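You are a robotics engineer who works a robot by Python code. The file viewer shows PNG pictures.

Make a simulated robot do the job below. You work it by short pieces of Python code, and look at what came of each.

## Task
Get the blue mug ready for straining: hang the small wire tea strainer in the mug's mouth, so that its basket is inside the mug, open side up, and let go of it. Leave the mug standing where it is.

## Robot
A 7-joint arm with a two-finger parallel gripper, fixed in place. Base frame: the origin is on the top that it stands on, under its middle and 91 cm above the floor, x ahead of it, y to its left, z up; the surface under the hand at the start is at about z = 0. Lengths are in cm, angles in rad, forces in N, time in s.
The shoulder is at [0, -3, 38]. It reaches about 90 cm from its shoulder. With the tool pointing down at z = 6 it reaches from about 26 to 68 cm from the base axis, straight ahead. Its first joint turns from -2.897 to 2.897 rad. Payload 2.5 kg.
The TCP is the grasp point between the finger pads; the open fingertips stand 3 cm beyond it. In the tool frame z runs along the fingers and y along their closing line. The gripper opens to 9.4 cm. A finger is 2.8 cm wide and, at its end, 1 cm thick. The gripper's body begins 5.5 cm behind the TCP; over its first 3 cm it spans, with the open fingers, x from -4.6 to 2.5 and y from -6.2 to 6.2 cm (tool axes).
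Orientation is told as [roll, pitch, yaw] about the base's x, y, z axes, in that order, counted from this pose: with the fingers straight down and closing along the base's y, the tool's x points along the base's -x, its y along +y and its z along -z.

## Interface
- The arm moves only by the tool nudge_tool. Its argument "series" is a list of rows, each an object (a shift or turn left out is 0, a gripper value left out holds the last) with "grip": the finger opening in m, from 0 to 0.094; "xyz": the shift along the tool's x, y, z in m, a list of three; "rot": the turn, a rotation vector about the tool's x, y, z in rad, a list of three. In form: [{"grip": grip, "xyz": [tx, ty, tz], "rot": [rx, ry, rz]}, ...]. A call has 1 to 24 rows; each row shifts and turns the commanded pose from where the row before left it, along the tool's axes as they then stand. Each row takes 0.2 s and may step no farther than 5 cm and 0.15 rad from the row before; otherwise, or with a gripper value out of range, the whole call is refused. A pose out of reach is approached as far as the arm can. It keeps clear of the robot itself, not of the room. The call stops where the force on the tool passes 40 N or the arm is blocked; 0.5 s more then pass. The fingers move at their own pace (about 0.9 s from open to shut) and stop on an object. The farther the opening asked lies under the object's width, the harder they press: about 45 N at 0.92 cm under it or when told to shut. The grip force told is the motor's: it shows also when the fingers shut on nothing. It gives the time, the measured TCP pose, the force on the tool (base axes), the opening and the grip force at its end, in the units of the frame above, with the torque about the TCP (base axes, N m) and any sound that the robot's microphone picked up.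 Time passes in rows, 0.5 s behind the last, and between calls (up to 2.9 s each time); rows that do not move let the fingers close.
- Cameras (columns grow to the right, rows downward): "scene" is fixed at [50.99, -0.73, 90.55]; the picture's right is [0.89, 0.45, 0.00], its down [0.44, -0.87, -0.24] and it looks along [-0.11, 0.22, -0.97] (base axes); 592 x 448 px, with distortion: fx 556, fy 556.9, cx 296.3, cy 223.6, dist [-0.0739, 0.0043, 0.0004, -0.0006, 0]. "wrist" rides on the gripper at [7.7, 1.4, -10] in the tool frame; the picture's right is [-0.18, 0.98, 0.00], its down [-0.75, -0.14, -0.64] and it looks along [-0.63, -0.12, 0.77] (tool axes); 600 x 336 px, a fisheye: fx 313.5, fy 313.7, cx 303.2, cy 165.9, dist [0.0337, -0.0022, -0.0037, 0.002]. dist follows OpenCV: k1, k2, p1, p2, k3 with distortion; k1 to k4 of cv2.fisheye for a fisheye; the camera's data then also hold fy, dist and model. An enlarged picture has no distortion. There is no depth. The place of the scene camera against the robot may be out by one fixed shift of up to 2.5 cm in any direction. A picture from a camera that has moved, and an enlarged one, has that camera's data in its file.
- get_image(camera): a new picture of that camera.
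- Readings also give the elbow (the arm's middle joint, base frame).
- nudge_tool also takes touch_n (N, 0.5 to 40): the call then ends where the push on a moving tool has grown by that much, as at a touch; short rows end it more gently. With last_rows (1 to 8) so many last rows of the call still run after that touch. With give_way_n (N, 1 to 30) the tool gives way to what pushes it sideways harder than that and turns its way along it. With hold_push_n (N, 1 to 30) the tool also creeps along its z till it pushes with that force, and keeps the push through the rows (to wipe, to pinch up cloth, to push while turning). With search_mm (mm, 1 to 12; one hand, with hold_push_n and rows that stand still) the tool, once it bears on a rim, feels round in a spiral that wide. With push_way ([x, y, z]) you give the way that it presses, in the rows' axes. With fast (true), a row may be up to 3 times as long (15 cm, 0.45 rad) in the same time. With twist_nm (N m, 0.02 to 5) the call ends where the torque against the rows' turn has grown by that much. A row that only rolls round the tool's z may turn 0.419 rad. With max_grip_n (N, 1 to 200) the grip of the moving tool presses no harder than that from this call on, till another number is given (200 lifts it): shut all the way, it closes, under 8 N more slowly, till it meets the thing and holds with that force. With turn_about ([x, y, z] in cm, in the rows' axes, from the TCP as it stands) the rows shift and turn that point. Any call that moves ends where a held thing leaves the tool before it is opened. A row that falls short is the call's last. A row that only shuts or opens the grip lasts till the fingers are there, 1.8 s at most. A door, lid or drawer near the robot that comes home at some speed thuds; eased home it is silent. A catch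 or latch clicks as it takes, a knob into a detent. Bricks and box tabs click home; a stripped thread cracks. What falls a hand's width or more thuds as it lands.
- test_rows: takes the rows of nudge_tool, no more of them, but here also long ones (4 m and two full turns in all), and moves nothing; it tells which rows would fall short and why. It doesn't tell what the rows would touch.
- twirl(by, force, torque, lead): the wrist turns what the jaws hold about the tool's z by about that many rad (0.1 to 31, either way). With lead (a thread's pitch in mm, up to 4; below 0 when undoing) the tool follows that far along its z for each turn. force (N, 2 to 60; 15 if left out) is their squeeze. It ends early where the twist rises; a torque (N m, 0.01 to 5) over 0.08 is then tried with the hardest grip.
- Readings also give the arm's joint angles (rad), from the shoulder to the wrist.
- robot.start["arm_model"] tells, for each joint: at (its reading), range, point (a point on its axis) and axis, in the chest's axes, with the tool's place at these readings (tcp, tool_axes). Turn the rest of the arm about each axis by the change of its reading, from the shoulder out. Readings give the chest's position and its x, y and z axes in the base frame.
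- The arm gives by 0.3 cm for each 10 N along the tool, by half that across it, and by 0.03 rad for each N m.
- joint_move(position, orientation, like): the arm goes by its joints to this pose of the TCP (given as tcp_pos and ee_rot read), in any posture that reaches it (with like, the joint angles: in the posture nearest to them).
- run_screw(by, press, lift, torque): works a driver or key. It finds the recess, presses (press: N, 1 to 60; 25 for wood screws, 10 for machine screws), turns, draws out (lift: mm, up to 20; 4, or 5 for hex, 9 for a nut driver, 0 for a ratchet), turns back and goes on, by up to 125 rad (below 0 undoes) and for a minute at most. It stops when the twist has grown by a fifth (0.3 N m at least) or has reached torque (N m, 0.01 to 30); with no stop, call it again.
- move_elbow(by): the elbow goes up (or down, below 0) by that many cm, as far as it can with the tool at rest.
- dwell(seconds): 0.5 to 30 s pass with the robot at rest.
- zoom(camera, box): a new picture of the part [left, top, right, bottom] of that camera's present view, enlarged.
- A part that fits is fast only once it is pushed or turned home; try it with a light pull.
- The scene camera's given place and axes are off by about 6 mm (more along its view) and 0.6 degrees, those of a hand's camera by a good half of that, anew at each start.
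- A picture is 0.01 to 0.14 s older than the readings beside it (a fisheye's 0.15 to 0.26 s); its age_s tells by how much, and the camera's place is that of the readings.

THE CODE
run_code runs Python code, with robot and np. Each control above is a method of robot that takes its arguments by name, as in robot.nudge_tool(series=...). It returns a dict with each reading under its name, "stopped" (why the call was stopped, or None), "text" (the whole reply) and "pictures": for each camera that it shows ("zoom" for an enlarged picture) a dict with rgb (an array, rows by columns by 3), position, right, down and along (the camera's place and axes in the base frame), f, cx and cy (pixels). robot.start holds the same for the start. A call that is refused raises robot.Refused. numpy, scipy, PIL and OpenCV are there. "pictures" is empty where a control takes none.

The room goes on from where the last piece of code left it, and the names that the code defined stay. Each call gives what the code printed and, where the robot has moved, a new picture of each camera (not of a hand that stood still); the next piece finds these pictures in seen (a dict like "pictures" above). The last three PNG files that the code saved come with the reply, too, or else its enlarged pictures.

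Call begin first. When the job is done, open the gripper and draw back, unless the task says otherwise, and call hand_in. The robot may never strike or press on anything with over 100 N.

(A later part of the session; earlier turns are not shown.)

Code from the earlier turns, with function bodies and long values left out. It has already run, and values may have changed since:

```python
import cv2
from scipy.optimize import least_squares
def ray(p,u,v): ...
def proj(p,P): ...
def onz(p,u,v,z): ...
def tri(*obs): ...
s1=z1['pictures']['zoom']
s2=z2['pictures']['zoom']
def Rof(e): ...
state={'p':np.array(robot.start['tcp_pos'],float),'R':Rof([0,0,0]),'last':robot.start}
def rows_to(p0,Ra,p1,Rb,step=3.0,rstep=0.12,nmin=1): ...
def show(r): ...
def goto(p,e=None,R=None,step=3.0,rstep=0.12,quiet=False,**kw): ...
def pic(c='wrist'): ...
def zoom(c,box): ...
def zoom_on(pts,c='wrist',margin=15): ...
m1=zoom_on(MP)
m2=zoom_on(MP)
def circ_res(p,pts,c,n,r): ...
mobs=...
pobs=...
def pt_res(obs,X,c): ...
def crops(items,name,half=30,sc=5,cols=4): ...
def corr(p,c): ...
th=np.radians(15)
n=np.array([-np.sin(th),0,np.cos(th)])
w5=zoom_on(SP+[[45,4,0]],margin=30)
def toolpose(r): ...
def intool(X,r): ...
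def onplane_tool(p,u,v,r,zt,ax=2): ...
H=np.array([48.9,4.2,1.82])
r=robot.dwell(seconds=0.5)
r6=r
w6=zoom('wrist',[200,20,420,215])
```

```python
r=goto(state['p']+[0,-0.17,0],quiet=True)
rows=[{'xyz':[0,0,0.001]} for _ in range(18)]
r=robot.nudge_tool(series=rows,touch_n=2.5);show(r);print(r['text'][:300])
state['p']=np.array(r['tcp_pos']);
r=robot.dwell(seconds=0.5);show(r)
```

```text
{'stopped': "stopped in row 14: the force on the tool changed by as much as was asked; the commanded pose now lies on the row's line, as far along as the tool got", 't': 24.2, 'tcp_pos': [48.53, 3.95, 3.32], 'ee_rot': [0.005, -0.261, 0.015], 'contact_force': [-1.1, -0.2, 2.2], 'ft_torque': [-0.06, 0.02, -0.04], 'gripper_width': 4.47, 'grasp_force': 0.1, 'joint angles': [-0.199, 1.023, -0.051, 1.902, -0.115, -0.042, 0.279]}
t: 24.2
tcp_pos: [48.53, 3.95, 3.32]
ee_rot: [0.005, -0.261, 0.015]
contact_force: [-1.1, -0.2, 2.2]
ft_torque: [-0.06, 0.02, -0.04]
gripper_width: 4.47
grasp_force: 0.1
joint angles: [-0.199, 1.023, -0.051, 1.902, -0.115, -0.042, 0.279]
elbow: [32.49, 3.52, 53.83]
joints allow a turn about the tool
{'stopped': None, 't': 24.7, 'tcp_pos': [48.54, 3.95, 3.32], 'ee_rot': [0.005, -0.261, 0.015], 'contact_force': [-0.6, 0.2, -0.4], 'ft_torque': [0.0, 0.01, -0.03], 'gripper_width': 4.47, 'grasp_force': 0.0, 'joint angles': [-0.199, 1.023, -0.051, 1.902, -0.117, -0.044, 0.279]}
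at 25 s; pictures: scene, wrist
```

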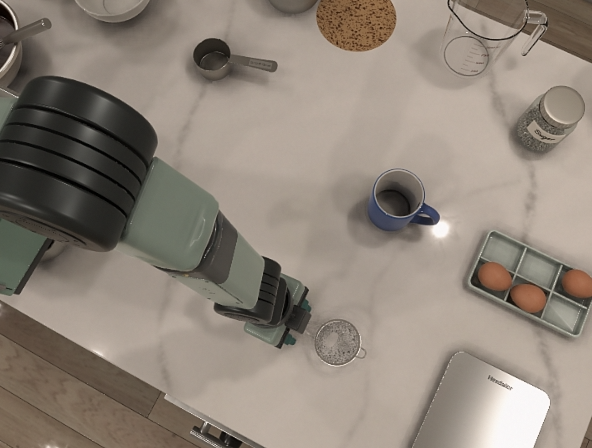

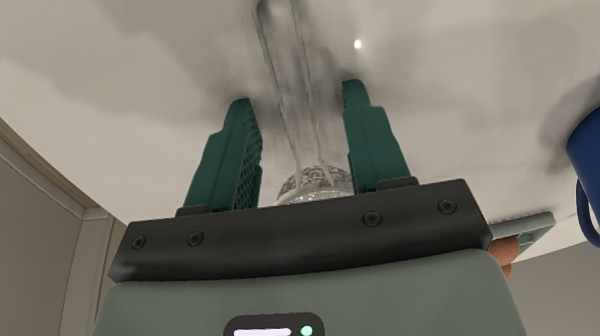

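```python
r=goto(state['p']+n*0.27,quiet=True)
r=robot.dwell(seconds=0.5);show(r)
w7=zoom('wrist',[200,0,420,215]);r7=r
r=robot.nudge_tool(series=[{'grip':0.025}],max_grip_n=15);show(r)
r=robot.nudge_tool(series=[{'grip':0.0}]+[{}]*4,max_grip_n=15);show(r)
w8=zoom('wrist',[200,0,420,215]);r8=r
s8=zoom('scene',[235,255,395,385])
```

```text
{'stopped': None, 't': 25.9, 'tcp_pos': [48.37, 4.0, 3.55], 'ee_rot': [0.006, -0.261, 0.015], 'contact_force': [-0.3, 0.7, 0.1], 'ft_torque': [-0.02, -0.01, 0.04], 'gripper_width': 4.47, 'grasp_force': 0.0, 'joint angles': [-0.197, 1.014, -0.051, 1.909, -0.117, -0.044, 0.278]}
{'stopped': None, 't': 27.4, 'tcp_pos': [48.38, 4.0, 3.55], 'ee_rot': [0.006, -0.261, 0.015], 'contact_force': [-1.0, -0.4, -0.2], 'ft_torque': [-0.03, -0.04, -0.03], 'gripper_width': 2.71, 'grasp_force': 0.0, 'joint angles': [-0.197, 1.014, -0.051, 1.909, -0.117, -0.044, 0.278]}
{'stopped': None, 't': 29.2, 'tcp_pos': [48.38, 4.0, 3.55], 'ee_rot': [0.006, -0.261, 0.015], 'contact_force': [0.4, 0.0, 0.0], 'ft_torque': [0.01, 0.01, 0.03], 'gripper_width': 1.73, 'grasp_force': 11.8, 'joint angles': [-0.197, 1.014, -0.051, 1.909, -0.117, -0.044, 0.278]}
at 29 s; pictures: scene, wrist, 044_zoom.png, 047_zoom.png, 048_zoom.png
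```

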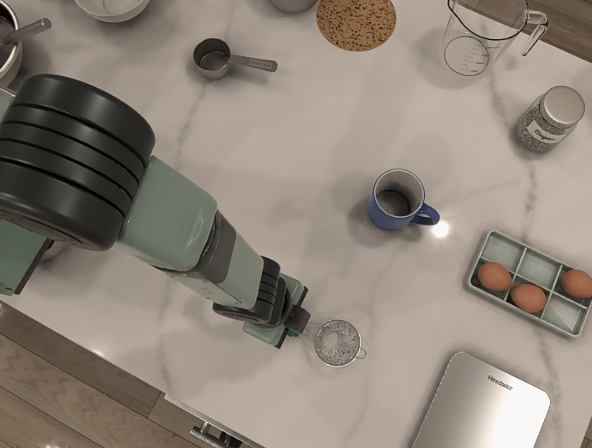

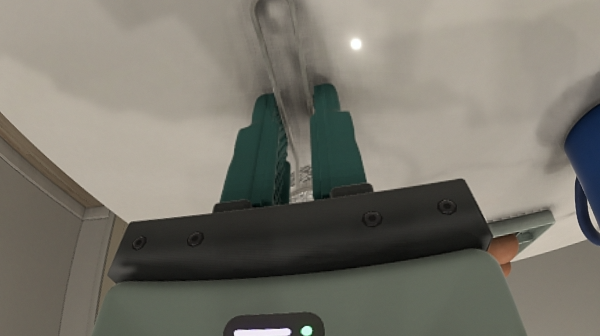

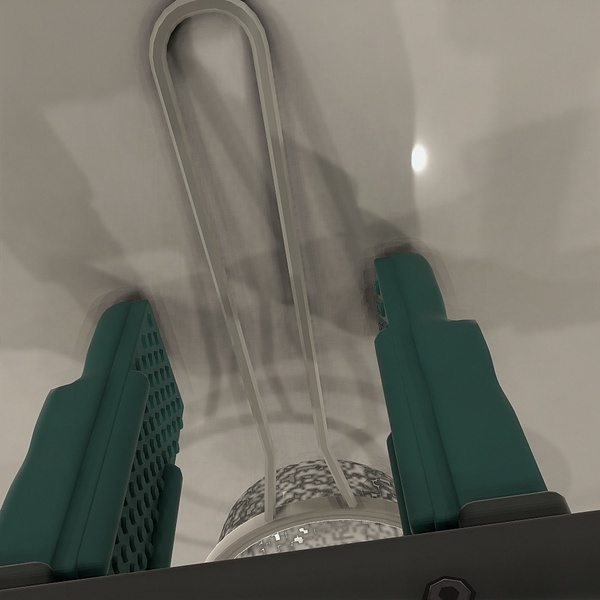

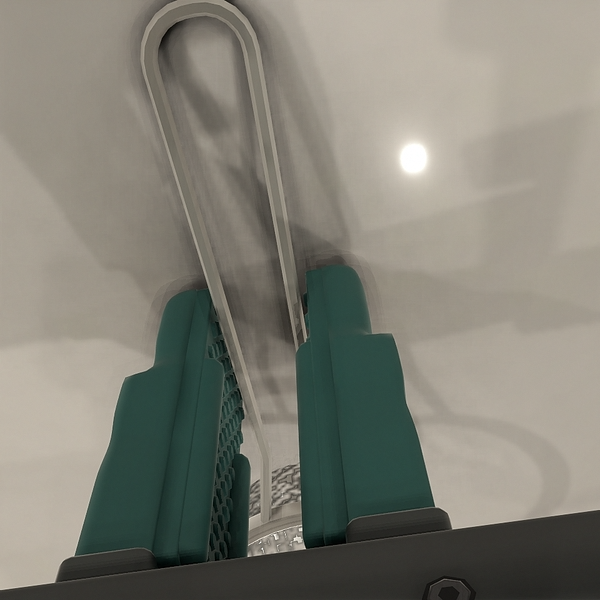

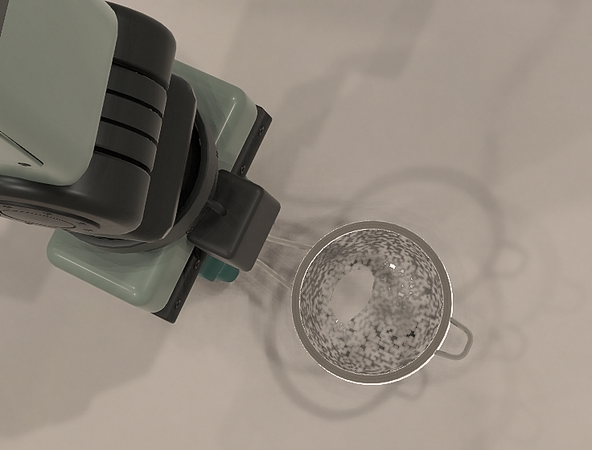

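```python
r=goto(state['p']+[0,0,3],step=0.6)
w9=zoom('wrist',[200,0,420,215])
r=goto([48,6,18],[0,0,0.0],step=1.5,rstep=0.05)
r=robot.dwell(seconds=0.5);show(r);r10=r
w10=zoom('wrist',[200,0,420,215])
s10=zoom('scene',[265,235,415,365])
```

```text
{'stopped': None, 't': 30.6, 'tcp_pos': [48.41, 4.04, 6.55], 'ee_rot': [0.006, -0.261, 0.015], 'contact_force': [-0.5, 0.2, -0.8], 'ft_torque': [-0.01, 0.0, 0.02], 'gripper_width': 1.73, 'grasp_force': 12.7, 'joint angles': [-0.194, 0.937, -0.045, 1.944, -0.117, 0.002, 0.274]}
{'stopped': None, 't': 32.6, 'tcp_pos': [48.12, 6.13, 17.88], 'ee_rot': [-0.002, -0.004, 0.001], 'contact_force': [0.7, -1.4, -0.4], 'ft_torque': [0.01, -0.03, -0.02], 'gripper_width': 1.73, 'grasp_force': 11.8, 'joint angles': [-0.147, 0.73, 0.056, 1.799, -0.07, 0.613, 0.243]}
{'stopped': None, 't': 33.1, 'tcp_pos': [48.13, 6.11, 17.84], 'ee_rot': [-0.002, -0.004, 0.001], 'contact_force': [0.9, -0.1, 0.0], 'ft_torque': [0.0, 0.02, -0.05], 'gripper_width': 1.73, 'grasp_force': 12.1, 'joint angles': [-0.147, 0.73, 0.056, 1.799, -0.07, 0.613, 0.243]}
at 33 s; pictures: scene, wrist, 051_zoom.png, 054_zoom.png, 055_zoom.png
```

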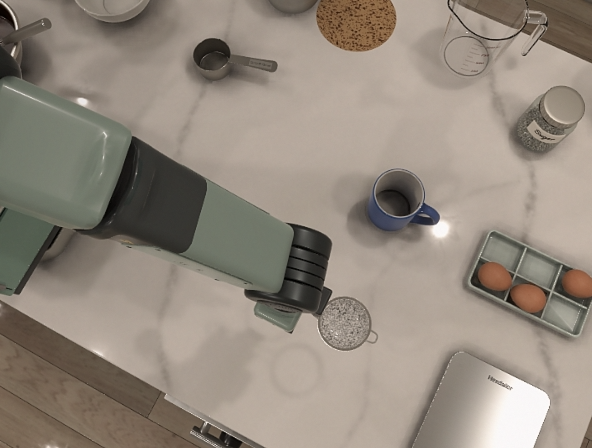

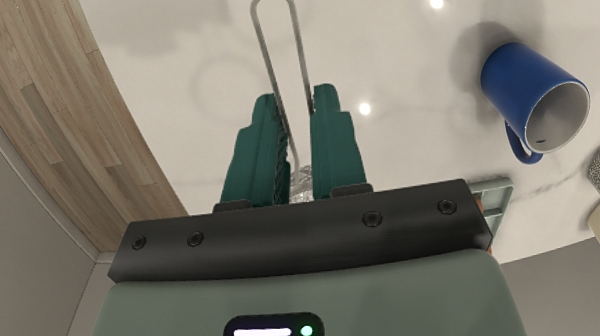

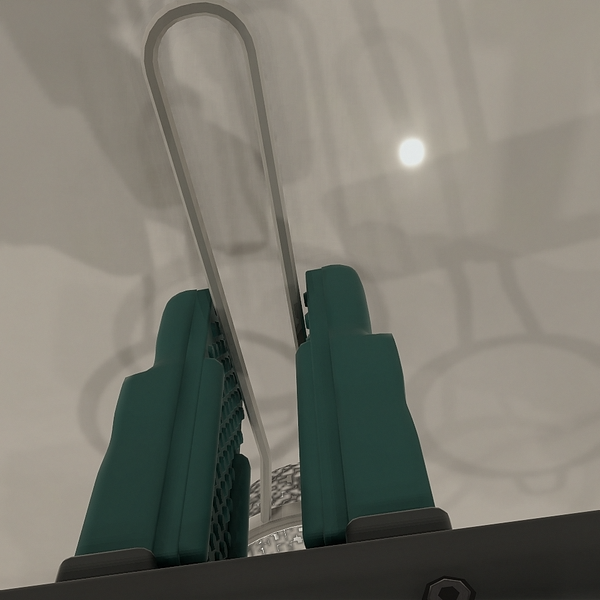

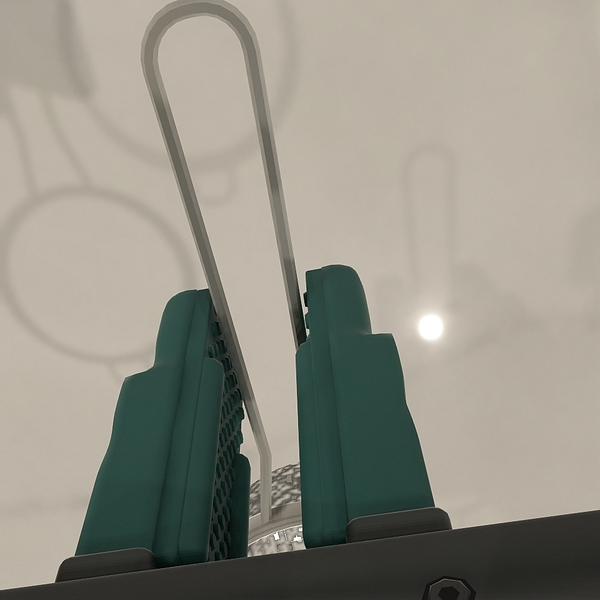

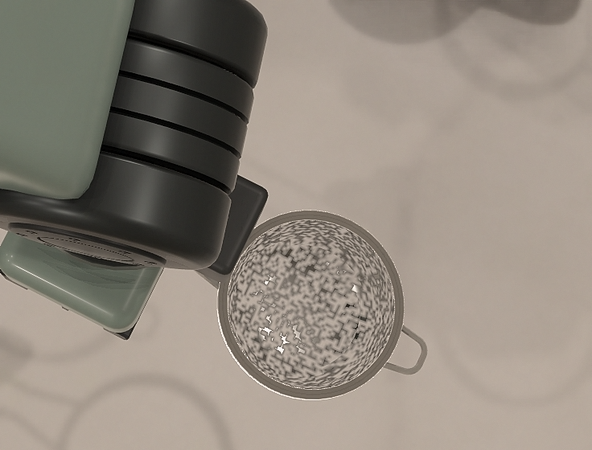

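```python
r=goto([47.7,17,19],step=2)
r=robot.dwell(seconds=0.5);r11=r
s11=zoom('scene',[310,150,460,300])
r=goto([47.7,28,19],step=2)
r=robot.dwell(seconds=0.5);show(r);r12=r
s12=zoom('scene',[345,130,455,250])
w12=zoom('wrist',[200,20,420,215])
```

```text
t: 35.0
tcp_pos: [47.79, 16.38, 18.9]
ee_rot: [0.001, 0.001, 0.002]
contact_force: [0.5, 0.0, 0.4]
ft_torque: [0.0, 0.0, 0.04]
gripper_width: 0.68
grasp_force: 0.0
joint angles: [-0.349, 0.763, 0.049, 1.686, -0.051, 0.695, 0.422]
elbow: [26.46, 6.57, 61.71]
joints allow a turn about the tool's z of: [3.316, -4.189]
chest position: [-0.13, -0.03, 38.05]
chest axes: [[1.0, 0.0, 0.0], [0.0, 1.0, 0.0], [0.0, 0.0, 1.0]]
stopped in row 6: the held thing left the tool; the commanded pose is now the measured one
{'stopped': None, 't': 37.2, 'tcp_pos': [47.7, 28.21, 18.85], 'ee_rot': [-0.001, 0.001, 0.0], 'contact_force': [-1.4, -0.5, -0.1], 'ft_torque': [0.04, -0.02, 0.01], 'gripper_width': 0.0, 'grasp_force': 0.2, 'joint angles': [-0.553, 0.88, 0.04, 1.429, -0.04, 0.836, 0.604]}
{'stopped': None, 't': 37.7, 'tcp_pos': [47.7, 28.19, 18.87], 'ee_rot': [0.001, 0.001, 0.0], 'contact_force': [0.0, 0.3, -0.9], 'ft_torque': [0.0, -0.02, 0.01], 'gripper_width': 0.0, 'grasp_force': 0.1, 'joint angles': [-0.552, 0.878, 0.04, 1.431, -0.038, 0.833, 0.602]}
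at 38 s; pictures: scene, wrist, 059_zoom.png, 062_zoom.png, 063_zoom.png
```

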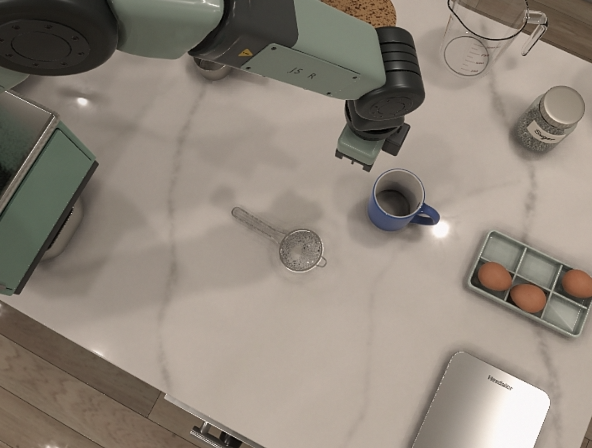

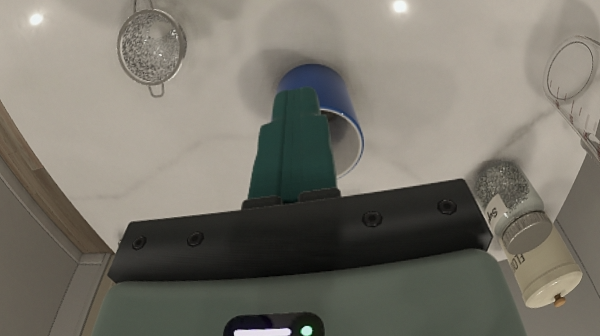

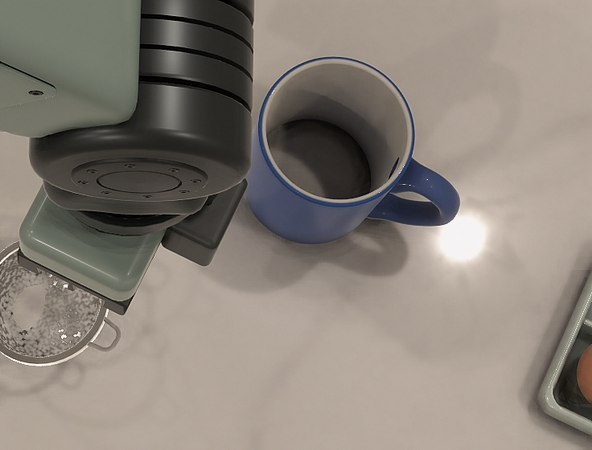

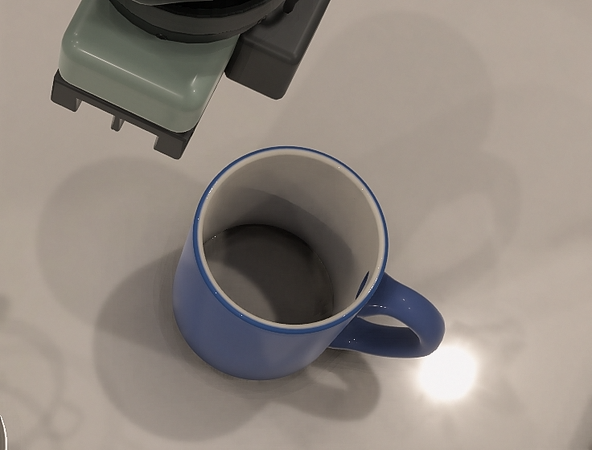

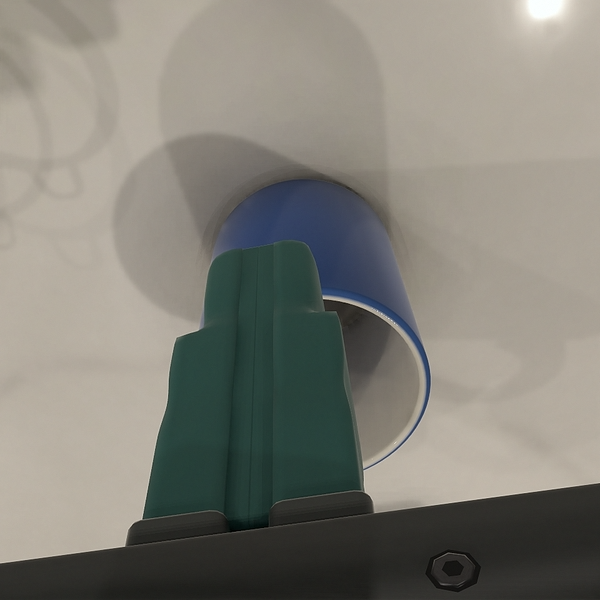

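```python
robot.nudge_tool(series=[{'grip':0.094}])
sA=zoom('scene',[215,185,345,295])
print(onz(sA,100,100,0))
sc=pic('scene')
print(onz(sc,232,210,0.2),onz(sc,301,249,3.8),onz(sc,326,264,5))
print('before',onz(s1,67,120,0.2),onz(s1,386,273,3.8),onz(s1,498,325,5))
r=goto([38,14,16],[0,0,0])
r=robot.dwell(seconds=0.5);show(r);rA=r
wA=zoom_on([[33,14,0],[54,14,5],[48,19,4],[48,10,4]],margin=20)
```

```text
[29.948 16.75   0.   ]
[30.024 16.612  0.2  ] [43.719 15.244  3.8  ] [48.368 14.661  5.   ]
before [41.462  4.634  0.2  ] [55.229  4.79   3.8  ] [59.679  4.895  5.   ]
{'stopped': None, 't': 40.6, 'tcp_pos': [37.93, 14.07, 15.81], 'ee_rot': [0.002, 0.0, 0.002], 'contact_force': [0.1, 0.3, -1.0], 'ft_torque': [0.0, -0.01, -0.02], 'gripper_width': 9.39, 'grasp_force': 0.0, 'joint angles': [-0.386, 0.658, 0.04, 2.077, -0.054, 0.405, 0.466]}
{'stopped': None, 't': 41.1, 'tcp_pos': [37.91, 14.07, 15.85], 'ee_rot': [0.001, 0.001, 0.0], 'contact_force': [-0.1, 0.5, 0.2], 'ft_torque': [-0.02, 0.01, 0.0], 'gripper_width': 9.39, 'grasp_force': 0.0, 'joint angles': [-0.387, 0.658, 0.04, 2.077, -0.054, 0.408, 0.468]}
at 41 s; pictures: scene, wrist, 066_zoom.png, 071_zoom.png
```

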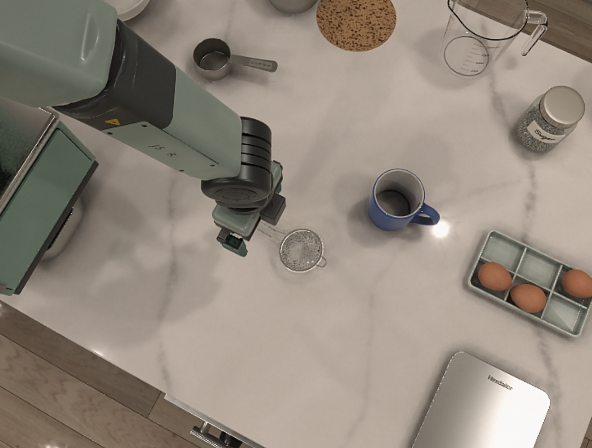

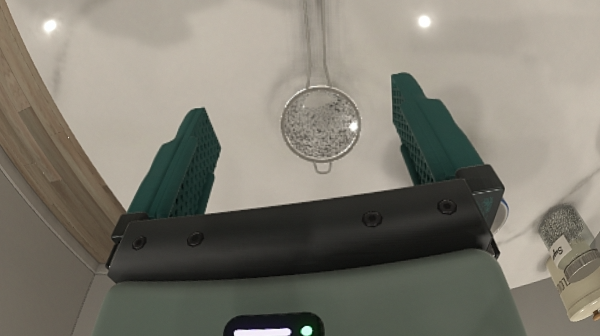

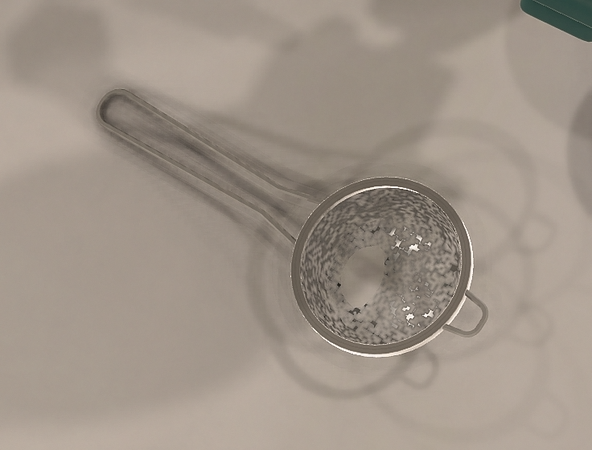

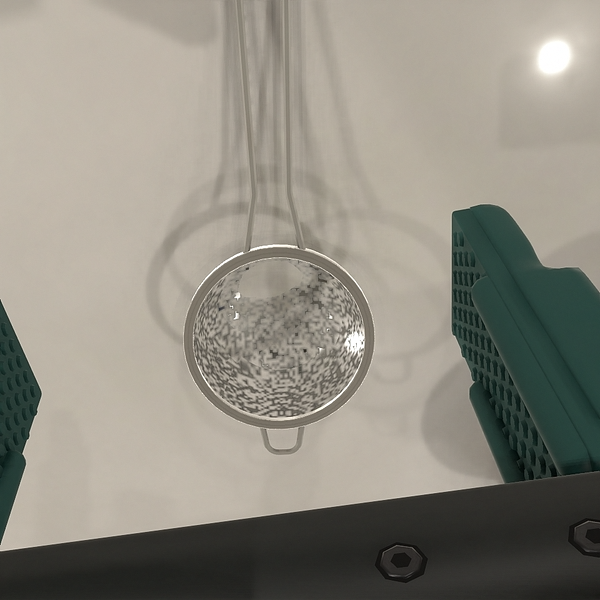

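```python
for nm,a,b,z in [('end',(67,120),(100,103),0.2),('k+',(263,197),(279,189),2.3),('k-',(253,226),(261,212),2.3),('ctr',(386,273),(382,266),3.8),('hook',(498,325),(482,322),5)]:
    print(nm,onz(s1,*a,z),onz(sA,*b,z),onz(sA,*b,z)-onz(s1,*a,z))
print('w7 end',onz(w7,208,3,0.2),intool(onz(w7,208,3,0.2),r7))
for zt in (1.6,2.0,2.4):
    print(zt,[onplane_tool(w7,u,v,r7,zt) for u,v in [(208,3),(157,60),(262,55),(269,455),(326,447),(269,518),(353,505)]])
for z in (1.8,2.3,2.8): print(z,onz(wA,253,193,z),onz(wA,289,192,z))
for z in (3.3,3.8,4.3): print(z,onz(wA,184,338,z),onz(wA,376,338,z))
crops([(w7,269,455),(w7,326,447),(wA,253,193),(wA,289,192),(sA,279,189),(sA,261,212),(s1,263,197),(s1,253,226)],'c1.png',sc=4)
```

```text
end [41.462  4.634  0.2  ] [30.056 16.598  0.2  ] [-11.406  11.964   0.   ]
k+ [49.813  5.32   2.3  ] [38.6 16.3  2.3] [-11.213  10.98    0.   ]
k- [49.964  4.161  2.3  ] [38.394 15.142  2.3  ] [-11.569  10.981   0.   ]
ctr [55.229  4.79   3.8  ] [43.793 15.094  3.8  ] [-11.435  10.304   0.   ]
hook [59.679  4.895  5.   ] [48.267 14.659  5.   ] [-11.412   9.765   0.   ]
w7 end [42.914  4.232  0.2  ] [6.132 0.302 1.831]
1.6 [array([6.162, 0.327, 1.6  ]), array([ 5.63 , -0.533,  1.6  ]), array([5.425, 0.911, 1.6  ]), array([-1.595, -0.358,  1.6  ]), array([-1.6  ,  0.789,  1.6  ]), array([-3.307, -0.691,  1.6  ]), array([-3.255,  1.125,  1.6  ])]
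2.0 [array([6.11 , 0.284, 2.   ]), array([ 5.56 , -0.606,  2.   ]), array([5.348, 0.888, 2.   ]), array([-1.915, -0.425,  2.   ]), array([-1.919,  0.762,  2.   ]), array([-3.685, -0.77 ,  2.   ]), array([-3.632,  1.109,  2.   ])]
2.4 [array([6.059, 0.241, 2.4  ]), array([ 5.49 , -0.679,  2.4  ]), array([5.271, 0.865, 2.4  ]), array([-2.235, -0.492,  2.4  ]), array([-2.239,  0.734,  2.4  ]), array([-4.064, -0.848,  2.4  ]), array([-4.009,  1.094,  2.4  ])]
1.8 [39.556 14.502  1.8  ] [39.745 15.694  1.8  ]
2.3 [39.36  14.526  2.3  ] [39.545 15.693  2.3  ]
2.8 [39.163 14.549  2.8  ] [39.345 15.692  2.8  ]
3.3 [43.779 11.217  3.3  ] [45.065 18.04   3.3  ]
3.8 [43.476 11.315  3.8  ] [44.733 17.986  3.8  ]
4.3 [43.173 11.413  4.3  ] [44.401 17.933  4.3  ]
at 41 s; pictures: c1.png
```

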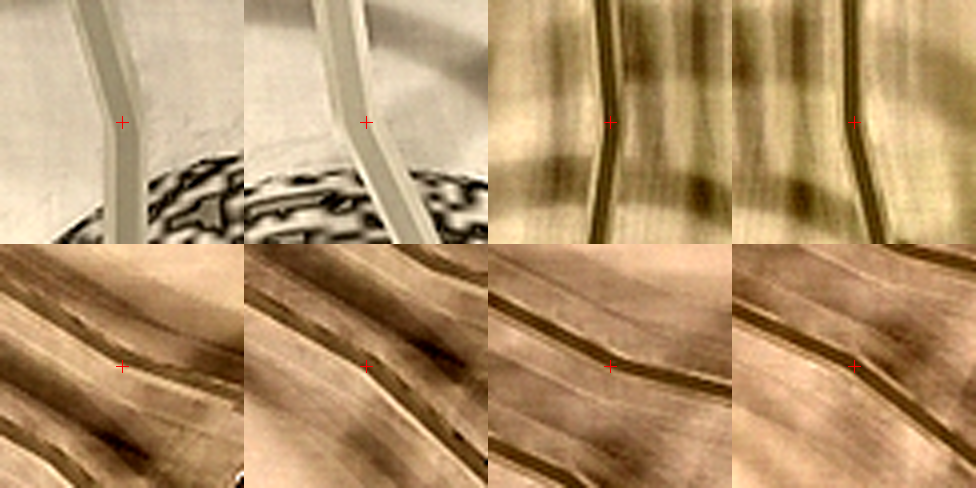

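```python
yaw=-0.11
Rg=Rof([0,-th,yaw]);ng=-Rg[:,2]
K=np.array([39.4,15.13,2.2])
Pg=K-Rg@np.array([-1.1,0,1.9]);print(Pg,Pg+Rg@np.array([1.5,0,3]))
print(robot.test_rows(series=rows_to(state['p'],state['R'],Pg,Rg))['text'])
robot.nudge_tool(series=[{'grip':0.045}])
r=goto(Pg+ng*5,R=Rg,step=2.0)
r=robot.dwell(seconds=0.5);rB0=r
wB0=zoom('wrist',[200,0,420,215])
r=goto(Pg+ng*0.4,R=Rg,step=1.0,touch_n=3)
r=robot.dwell(seconds=0.5);show(r);rB=r
wB=zoom('wrist',[200,0,420,215])
sB=zoom('scene',[215,185,345,295])
```

```text
[37.855 15.301  3.751] [37.187 15.374  0.465]
every row is in reach
{'stopped': None, 't': 46.2, 'tcp_pos': [36.26, 15.56, 8.25], 'ee_rot': [0.001, -0.265, -0.11], 'contact_force': [0.2, 0.0, 0.2], 'ft_torque': [0.02, 0.03, 0.02], 'gripper_width': 4.92, 'grasp_force': 0.1, 'joint angles': [-0.754, 0.843, -0.232, 2.213, 0.021, -0.101, 0.705]}
{'stopped': None, 't': 49.0, 'tcp_pos': [37.67, 15.28, 4.04], 'ee_rot': [-0.001, -0.266, -0.11], 'contact_force': [0.4, 0.4, -0.3], 'ft_torque': [0.01, 0.0, 0.03], 'gripper_width': 4.5, 'grasp_force': 0.1, 'joint angles': [-0.71, 0.972, -0.206, 2.129, 0.021, -0.152, 0.7]}
{'stopped': None, 't': 49.5, 'tcp_pos': [37.65, 15.31, 4.06], 'ee_rot': [-0.001, -0.266, -0.11], 'contact_force': [0.5, -0.3, 0.1], 'ft_torque': [0.02, 0.0, 0.01], 'gripper_width': 4.5, 'grasp_force': 0.0, 'joint angles': [-0.712, 0.972, -0.208, 2.129, 0.021, -0.152, 0.7]}
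at 50 s; pictures: scene, wrist, 077_zoom.png, 080_zoom.png, 081_zoom.png
```

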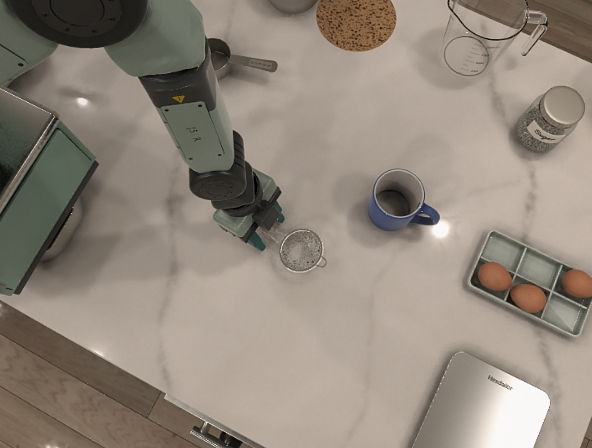

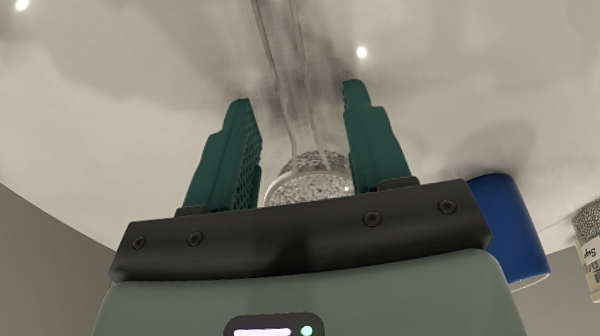

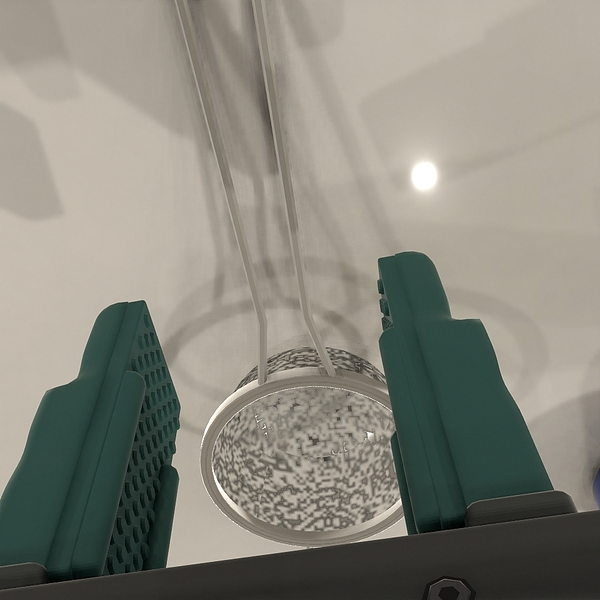

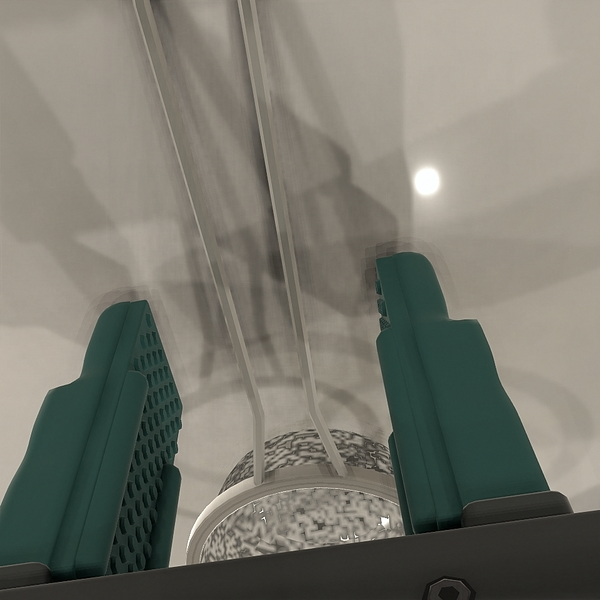

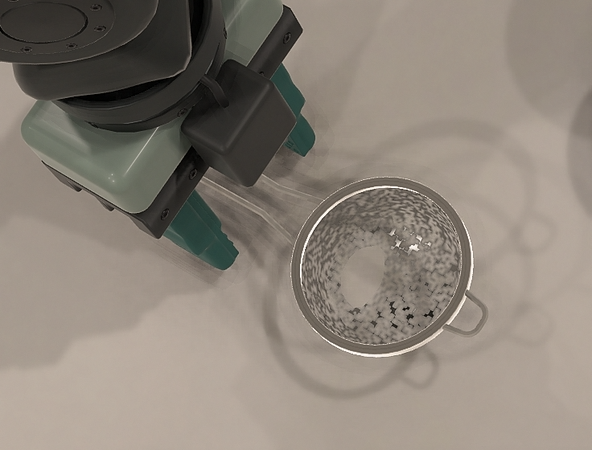

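```python
for a,b in [((263,318),(258,415)),((305,313),(313,407)),((263,382),(258,482)),((332,374),(342,474))]:
    X,e=tri((wB0,*a),(wB,*b));print(X,e,intool(X,rB))
for zt in (2.0,2.4,2.8):
    print(zt,[onplane_tool(wB,u,v,rB,zt) for u,v in [(141,5),(246,5),(258,415),(313,407),(258,482),(342,474)]])
print('pad corners',onplane_tool(wB,146,300,rB,3),onplane_tool(wB,183,410,rB,3),onplane_tool(wB,378,257,rB,3))
print(toolpose(rB)[0]+toolpose(rB)[1]@np.array([1.5,0,3]))
```

```text
[39.15  14.601  2.328] [0.07, 0.07] [-1.059 -0.538  2.084]
[39.66  15.599  1.999] [0.03, 0.03] [-1.355  0.511  2.505]
[41.332 13.901  2.402] [0.07, 0.07] [-3.245 -0.994  2.603]
[41.65  15.757  2.42 ] [0.07, 0.07] [-3.357  0.886  2.613]
2.0 [array([ 6.18 , -0.758,  2.   ]), array([5.911, 0.671, 2.   ]), array([-0.982, -0.589,  2.   ]), array([-0.995,  0.514,  2.   ]), array([-2.712, -0.948,  2.   ]), array([-2.825,  0.845,  2.   ])]
2.4 [array([ 6.134, -0.83 ,  2.4  ]), array([5.856, 0.646, 2.4  ]), array([-1.266, -0.656,  2.4  ]), array([-1.279,  0.484,  2.4  ]), array([-3.053, -1.026,  2.4  ]), array([-3.17 ,  0.826,  2.4  ])]
2.8 [array([ 6.088, -0.902,  2.8  ]), array([5.801, 0.621, 2.8  ]), array([-1.549, -0.722,  2.8  ]), array([-1.563,  0.454,  2.8  ]), array([-3.394, -1.105,  2.8  ]), array([-3.514,  0.807,  2.8  ])]
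pad corners [ 1.372 -2.311  3.   ] [-1.262 -2.304  3.   ] [1.414 2.147 3.   ]
[36.995 15.379  0.771]
at 50 s; pictures: none, as the robot has not moved
```

```python
r=goto(state['p']+Rg@np.array([-0.3,-0.05,0.0])+[0,0,-0.6],step=0.25,touch_n=2.5)
r=robot.dwell(seconds=0.5);show(r)
print(toolpose(r)[0]+toolpose(r)[1]@np.array([1.5,0,3]))
r=robot.nudge_tool(series=[{'grip':0.022}],max_grip_n=35)
r=robot.nudge_tool(series=[{'grip':0.0}]+[{}]*5,max_grip_n=35);show(r);rC=r
wC=zoom('wrist',[200,0,420,215])
sC=zoom('scene',[215,185,345,295])
r=goto(state['p']+[0,0,2],step=0.4)
r=robot.dwell(seconds=2);show(r);rD=r
wD=zoom('wrist',[200,0,420,215])
```

```text
{'stopped': None, 't': 50.5, 'tcp_pos': [38.05, 15.39, 3.57], 'ee_rot': [0.001, -0.266, -0.11], 'contact_force': [0.2, 0.8, -0.8], 'ft_torque': [-0.01, -0.02, -0.02], 'gripper_width': 4.5, 'grasp_force': 0.0, 'joint angles': [-0.703, 0.986, -0.204, 2.117, 0.019, -0.155, 0.698]}
{'stopped': None, 't': 51.0, 'tcp_pos': [38.01, 15.37, 3.56], 'ee_rot': [-0.001, -0.266, -0.11], 'contact_force': [0.1, 0.3, -0.4], 'ft_torque': [-0.03, 0.01, 0.02], 'gripper_width': 4.5, 'grasp_force': 0.0, 'joint angles': [-0.705, 0.986, -0.204, 2.119, 0.019, -0.155, 0.698]}
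[37.355 15.439  0.271]
{'stopped': None, 't': 53.6, 'tcp_pos': [38.01, 15.37, 3.57], 'ee_rot': [-0.001, -0.266, -0.11], 'contact_force': [0.9, 0.0, -1.0], 'ft_torque': [0.02, -0.01, -0.02], 'gripper_width': 1.69, 'grasp_force': 31.3, 'joint angles': [-0.705, 0.986, -0.204, 2.119, 0.019, -0.155, 0.698]}
{'stopped': None, 't': 55.1, 'tcp_pos': [38.2, 15.24, 5.49], 'ee_rot': [-0.001, -0.266, -0.11], 'contact_force': [0.0, 0.0, -0.6], 'ft_torque': [-0.01, 0.03, 0.02], 'gripper_width': 1.69, 'grasp_force': 30.6, 'joint angles': [-0.705, 0.932, -0.211, 2.14, 0.016, -0.124, 0.691]}
{'stopped': None, 't': 57.1, 'tcp_pos': [38.18, 15.24, 5.46], 'ee_rot': [-0.001, -0.266, -0.11], 'contact_force': [-0.3, 0.2, 0.9], 'ft_torque': [0.0, 0.05, 0.02], 'gripper_width': 1.69, 'grasp_force': 30.7, 'joint angles': [-0.705, 0.932, -0.211, 2.14, 0.016, -0.124, 0.691]}
at 57 s; pictures: scene, wrist, 087_zoom.png, 088_zoom.png, 091_zoom.png
```

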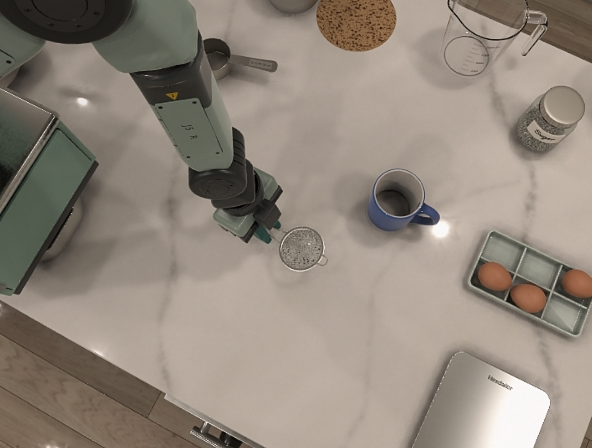

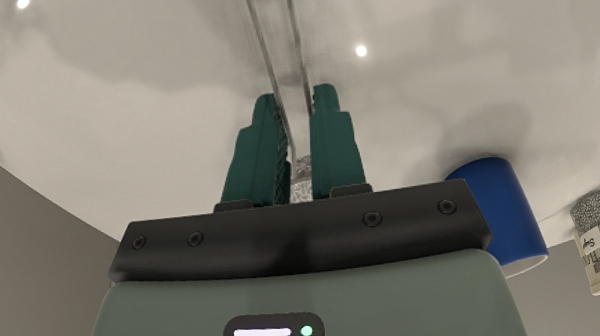

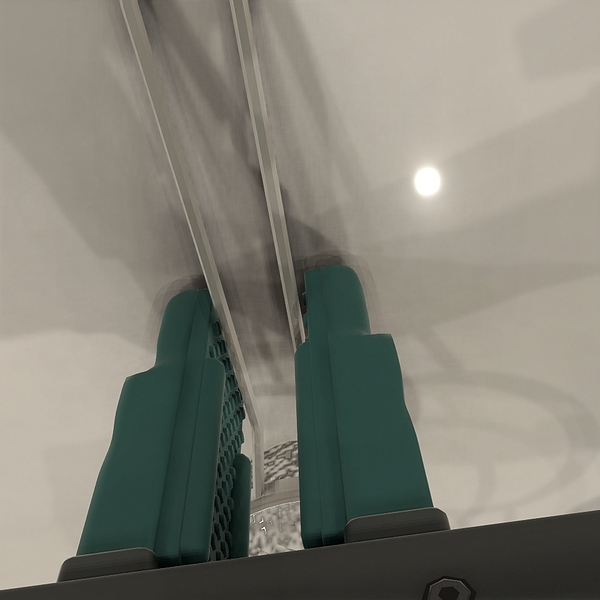

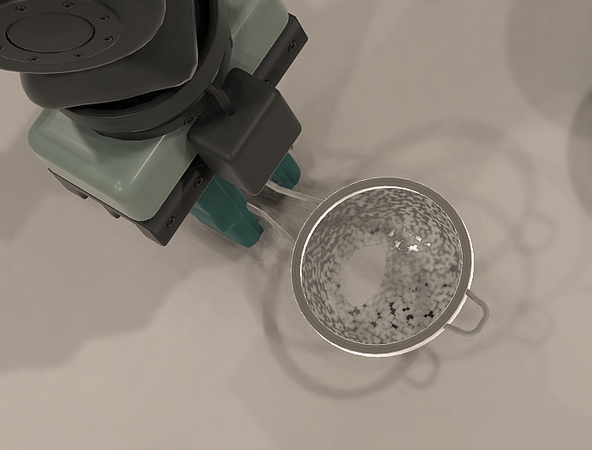

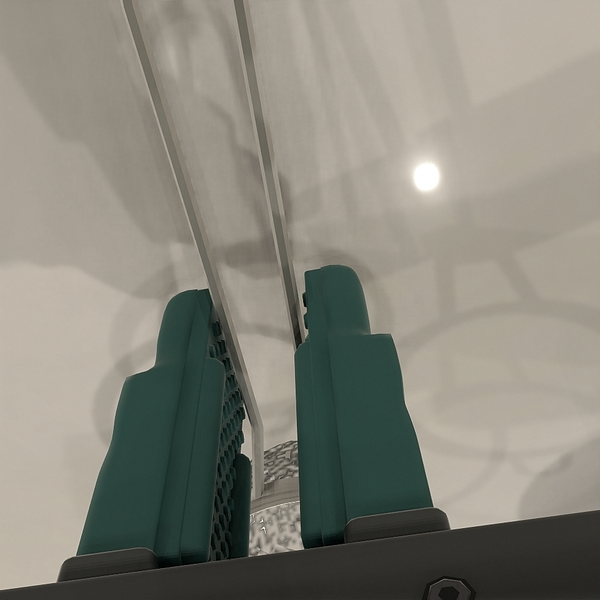

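```python
def safe(p,**k):
    r=goto(p,quiet=True,**k)
    if r['stopped'] or r['gripper_width']<1.5: show(r);raise RuntimeError('stopped or lost')
    return r
def wires(w):
    g=w['rgb'].astype(float).mean(2)
    out=[]
    for v in (10,120,230):
        row=cv2.GaussianBlur(g[v-3:v+4].mean(0)[None],(0,0),1.5)[0];bg=cv2.medianBlur(row.astype(np.uint8)[None],41)[0]
        d=np.clip(bg-row-6,0,None);u=np.arange(len(d));m={10:190,120:215,230:245}[v]
        out+= [round(float((d*u)[a:b].sum()/max(1e-6,d[a:b].sum())),1) for a,b in ((m-90,m),(m,m+90))]
    return out
print(wires(wD))
safe([39,15.3,7.6],step=0.4)
safe([40,15.3,7.6],e=[0,0,0],step=0.4,rstep=0.03)
r=robot.dwell(seconds=1);show(r);rE=r
wE=zoom('wrist',[200,0,420,215]);print(wires(wE))
sE=zoom('scene',[250,185,380,295])
safe([41,20,7.6],step=0.6)
safe([44,15,7.6],step=0.6)
r=robot.dwell(seconds=3);show(r);rF=r
wF=zoom('wrist',[200,0,420,215]);print(wires(wF))
sF=zoom('scene',[270,195,400,305])
```

```text
[134.7, 240.8, 163.2, 257.4, 197.2, 277.8]
{'stopped': None, 't': 62.2, 'tcp_pos': [40.04, 15.37, 7.58], 'ee_rot': [0.0, -0.002, -0.001], 'contact_force': [-0.2, -0.6, 0.1], 'ft_torque': [0.0, 0.02, 0.02], 'gripper_width': 1.69, 'grasp_force': 30.5, 'joint angles': [-0.405, 0.895, 0.031, 1.944, -0.089, 0.302, 0.511]}
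[129.9, 240.4, 164.2, 260.6, 197.4, 281.6]
{'stopped': None, 't': 69.6, 'tcp_pos': [43.83, 14.99, 7.51], 'ee_rot': [0.0, 0.0, -0.001], 'contact_force': [-0.3, -0.5, -0.4], 'ft_torque': [-0.02, 0.03, 0.05], 'gripper_width': 1.69, 'grasp_force': 30.7, 'joint angles': [-0.36, 0.939, 0.038, 1.815, -0.089, 0.389, 0.466]}
[130.2, 240.9, 164.6, 261.1, 197.7, 280.5]
at 70 s; pictures: scene, wrist, 097_zoom.png, 101_zoom.png, 102_zoom.png
```

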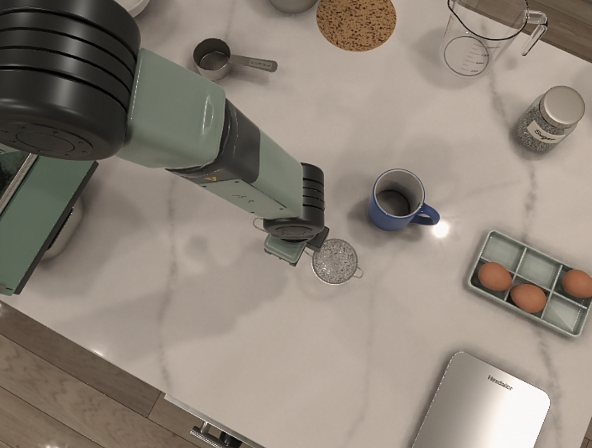

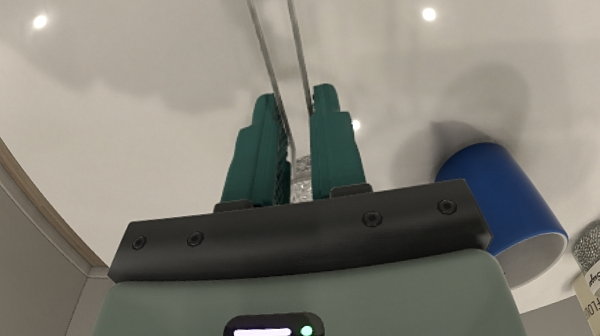

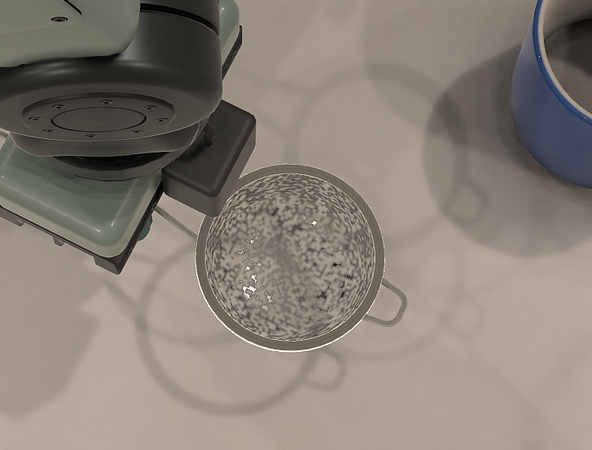

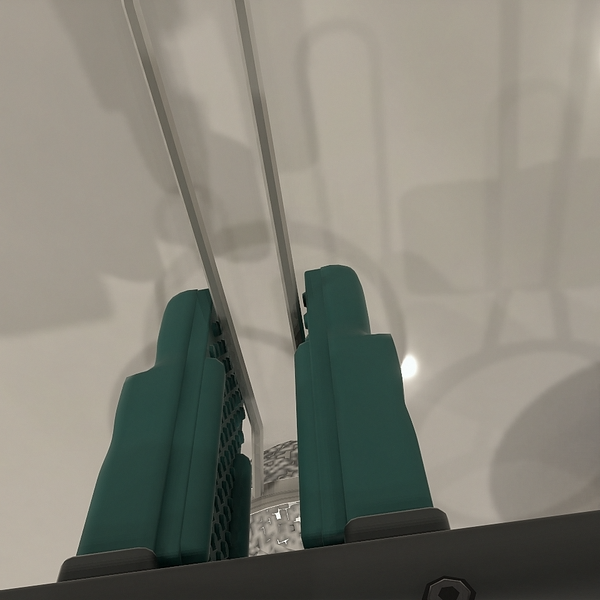

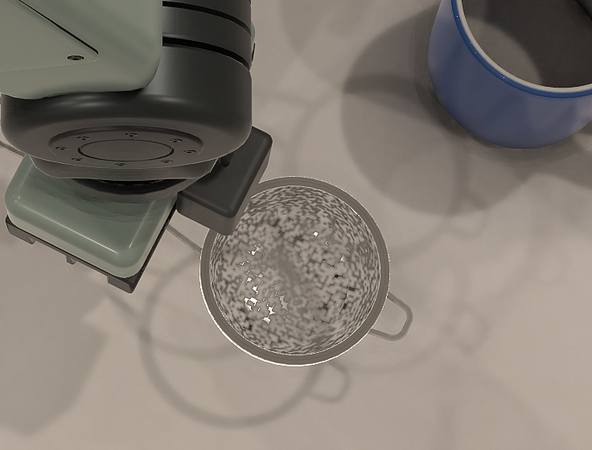

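```python
safe([46,16,12],step=0.5)
r=robot.dwell(seconds=1);show(r);rG=r
wG=zoom('wrist',[200,0,420,215]);print(wires(wG))
sG=zoom('scene',[310,160,450,300])
wGm=zoom_on([[51,24,0],[51,32,0],[59,24,10],[55,33,10]],margin=10)
```

```text
{'stopped': None, 't': 73.0, 'tcp_pos': [45.86, 16.08, 11.83], 'ee_rot': [0.0, 0.0, -0.001], 'contact_force': [0.0, -0.4, 0.0], 'ft_torque': [0.0, 0.03, -0.01], 'gripper_width': 1.69, 'grasp_force': 31.1, 'joint angles': [-0.337, 0.873, 0.079, 1.751, -0.124, 0.524, 0.496]}
[131.8, 241.1, 165.4, 261.1, 196.8, 280.0]
at 73 s; pictures: scene, wrist, 106_zoom.png, 107_zoom.png, 109_zoom.png
```

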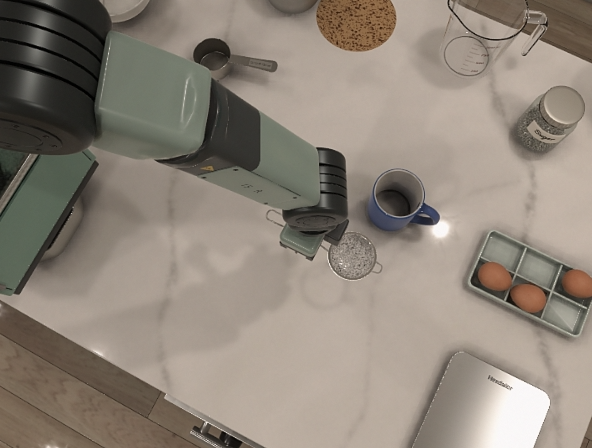

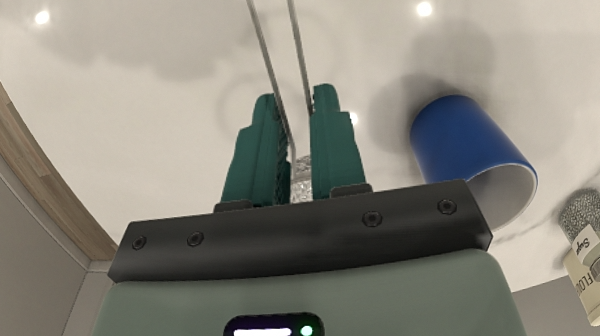

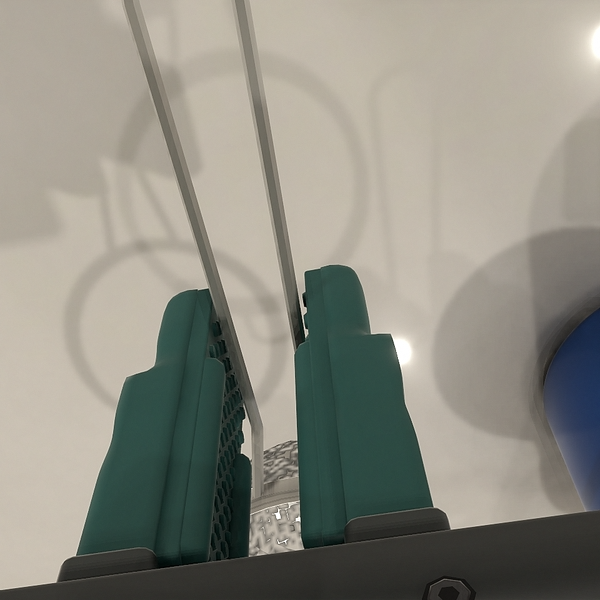

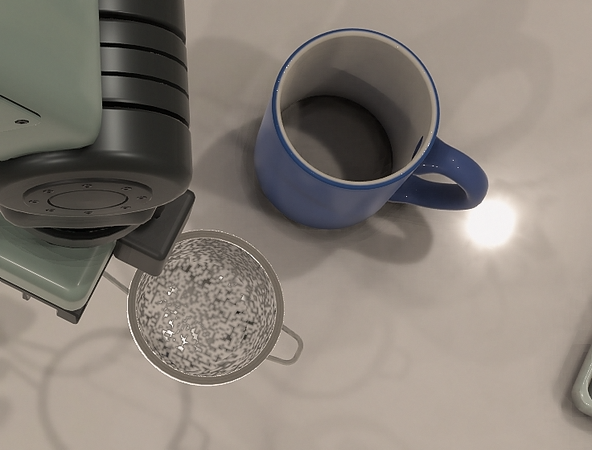

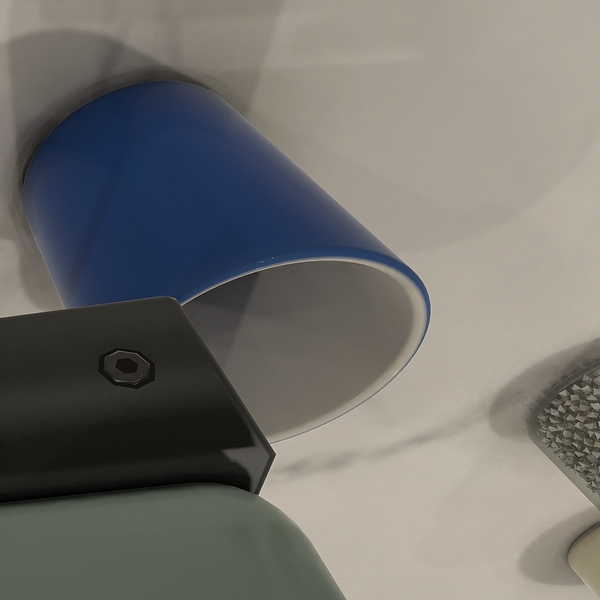

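```python
Z=np.array([0,0,1.])
def fitc(p,pts,z):
    P=np.array([onz(p,u,v,z)[:2] for u,v in pts])
    s=least_squares(lambda x:np.linalg.norm(P-x[:2],axis=1)-x[2],[*P.mean(0),3.5]);return s.x
print('base scene',fitc(s2,[(149,265),(165,322),(200,354),(252,365),(310,347)],0.2))
print('base m1',fitc(m1,[(160,185),(200,135),(268,114),(330,132),(370,180)],0.2))
print('base m2',fitc(m2,[(130,170),(170,110),(245,87),(310,110),(345,150)],0.2))
print('base G',fitc(wGm,[(22,185),(50,130),(100,95),(160,81),(210,90)],0.2))
for z in (9,9.5,10,10.5):
    print(z,'mug sc',fitc(sG,[(272,108),(440,111),(355,29),(356,189)],z),fitc(*mobs[2],z),'m1',fitc(*mobs[0],z),'m2',fitc(*mobs[1],z),'G',fitc(wGm,[(431,310),(402,264),(330,247),(260,258),(400,377),(330,421)],z))
for s_,r_,pts in [(sE,rE,[(195,258),(385,258),(289,164),(289,351)]),(sF,rF,[(199,272),(390,270),(294,177),(294,366)]),(sG,rG,[(128,308),(284,308),(206,230),(206,386)])]:
    c=fitc(s_,pts,r_['tcp_pos'][2]-2.0);print(c,c[:2]-r_['tcp_pos'][:2])
```

```text
base scene [53.72  28.626  3.682]
base m1 [55.395 28.089  3.71 ]
base m2 [54.909 27.544  3.709]
base G [54.362 27.38   3.626]
9 mug sc [53.684 28.848  4.014] [53.677 28.863  4.033] m1 [55.331 28.104  3.917] m2 [54.923 27.638  3.894] G [54.275 27.44   3.795]
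9.5 mug sc [53.667 28.667  3.989] [53.66  28.682  4.008] m1 [55.295 27.806  3.839] m2 [54.691 27.631  3.816] G [53.646 27.055  3.647]
10 mug sc [53.651 28.485  3.965] [53.644 28.501  3.983] m1 [55.26  27.509  3.761] m2 [54.46  27.624  3.738] G [53.016 26.67   3.499]
10.5 mug sc [53.634 28.304  3.94 ] [53.627 28.319  3.958] m1 [55.224 27.212  3.683] m2 [54.228 27.618  3.66 ] G [52.386 26.284  3.351]
[45.541 15.989  3.627] [5.501 0.619]
[49.412 15.58   3.63 ] [5.582 0.59 ]
[51.446 16.671  3.625] [5.586 0.591]
at 73 s; pictures: none, as the robot has not moved
```

```python
safe([47,17,16.8],step=0.5)
safe([48.2,28.1,16.8],step=0.5)
r=robot.dwell(seconds=0.7);show(r);rH=r
wH=zoom('wrist',[200,0,420,215]);print(wires(wH))
sH=zoom('scene',[345,140,455,250])
```

```text
{'stopped': None, 't': 81.2, 'tcp_pos': [48.29, 28.01, 16.74], 'ee_rot': [0.0, -0.002, -0.001], 'contact_force': [-0.1, -0.5, -0.2], 'ft_torque': [0.0, 0.03, 0.02], 'gripper_width': 1.69, 'grasp_force': 30.9, 'joint angles': [-0.522, 0.922, 0.08, 1.419, -0.093, 0.806, 0.637]}
[130.8, 241.1, 162.9, 261.0, 197.0, 265.9]
at 81 s; pictures: scene, wrist, 114_zoom.png, 115_zoom.png
```

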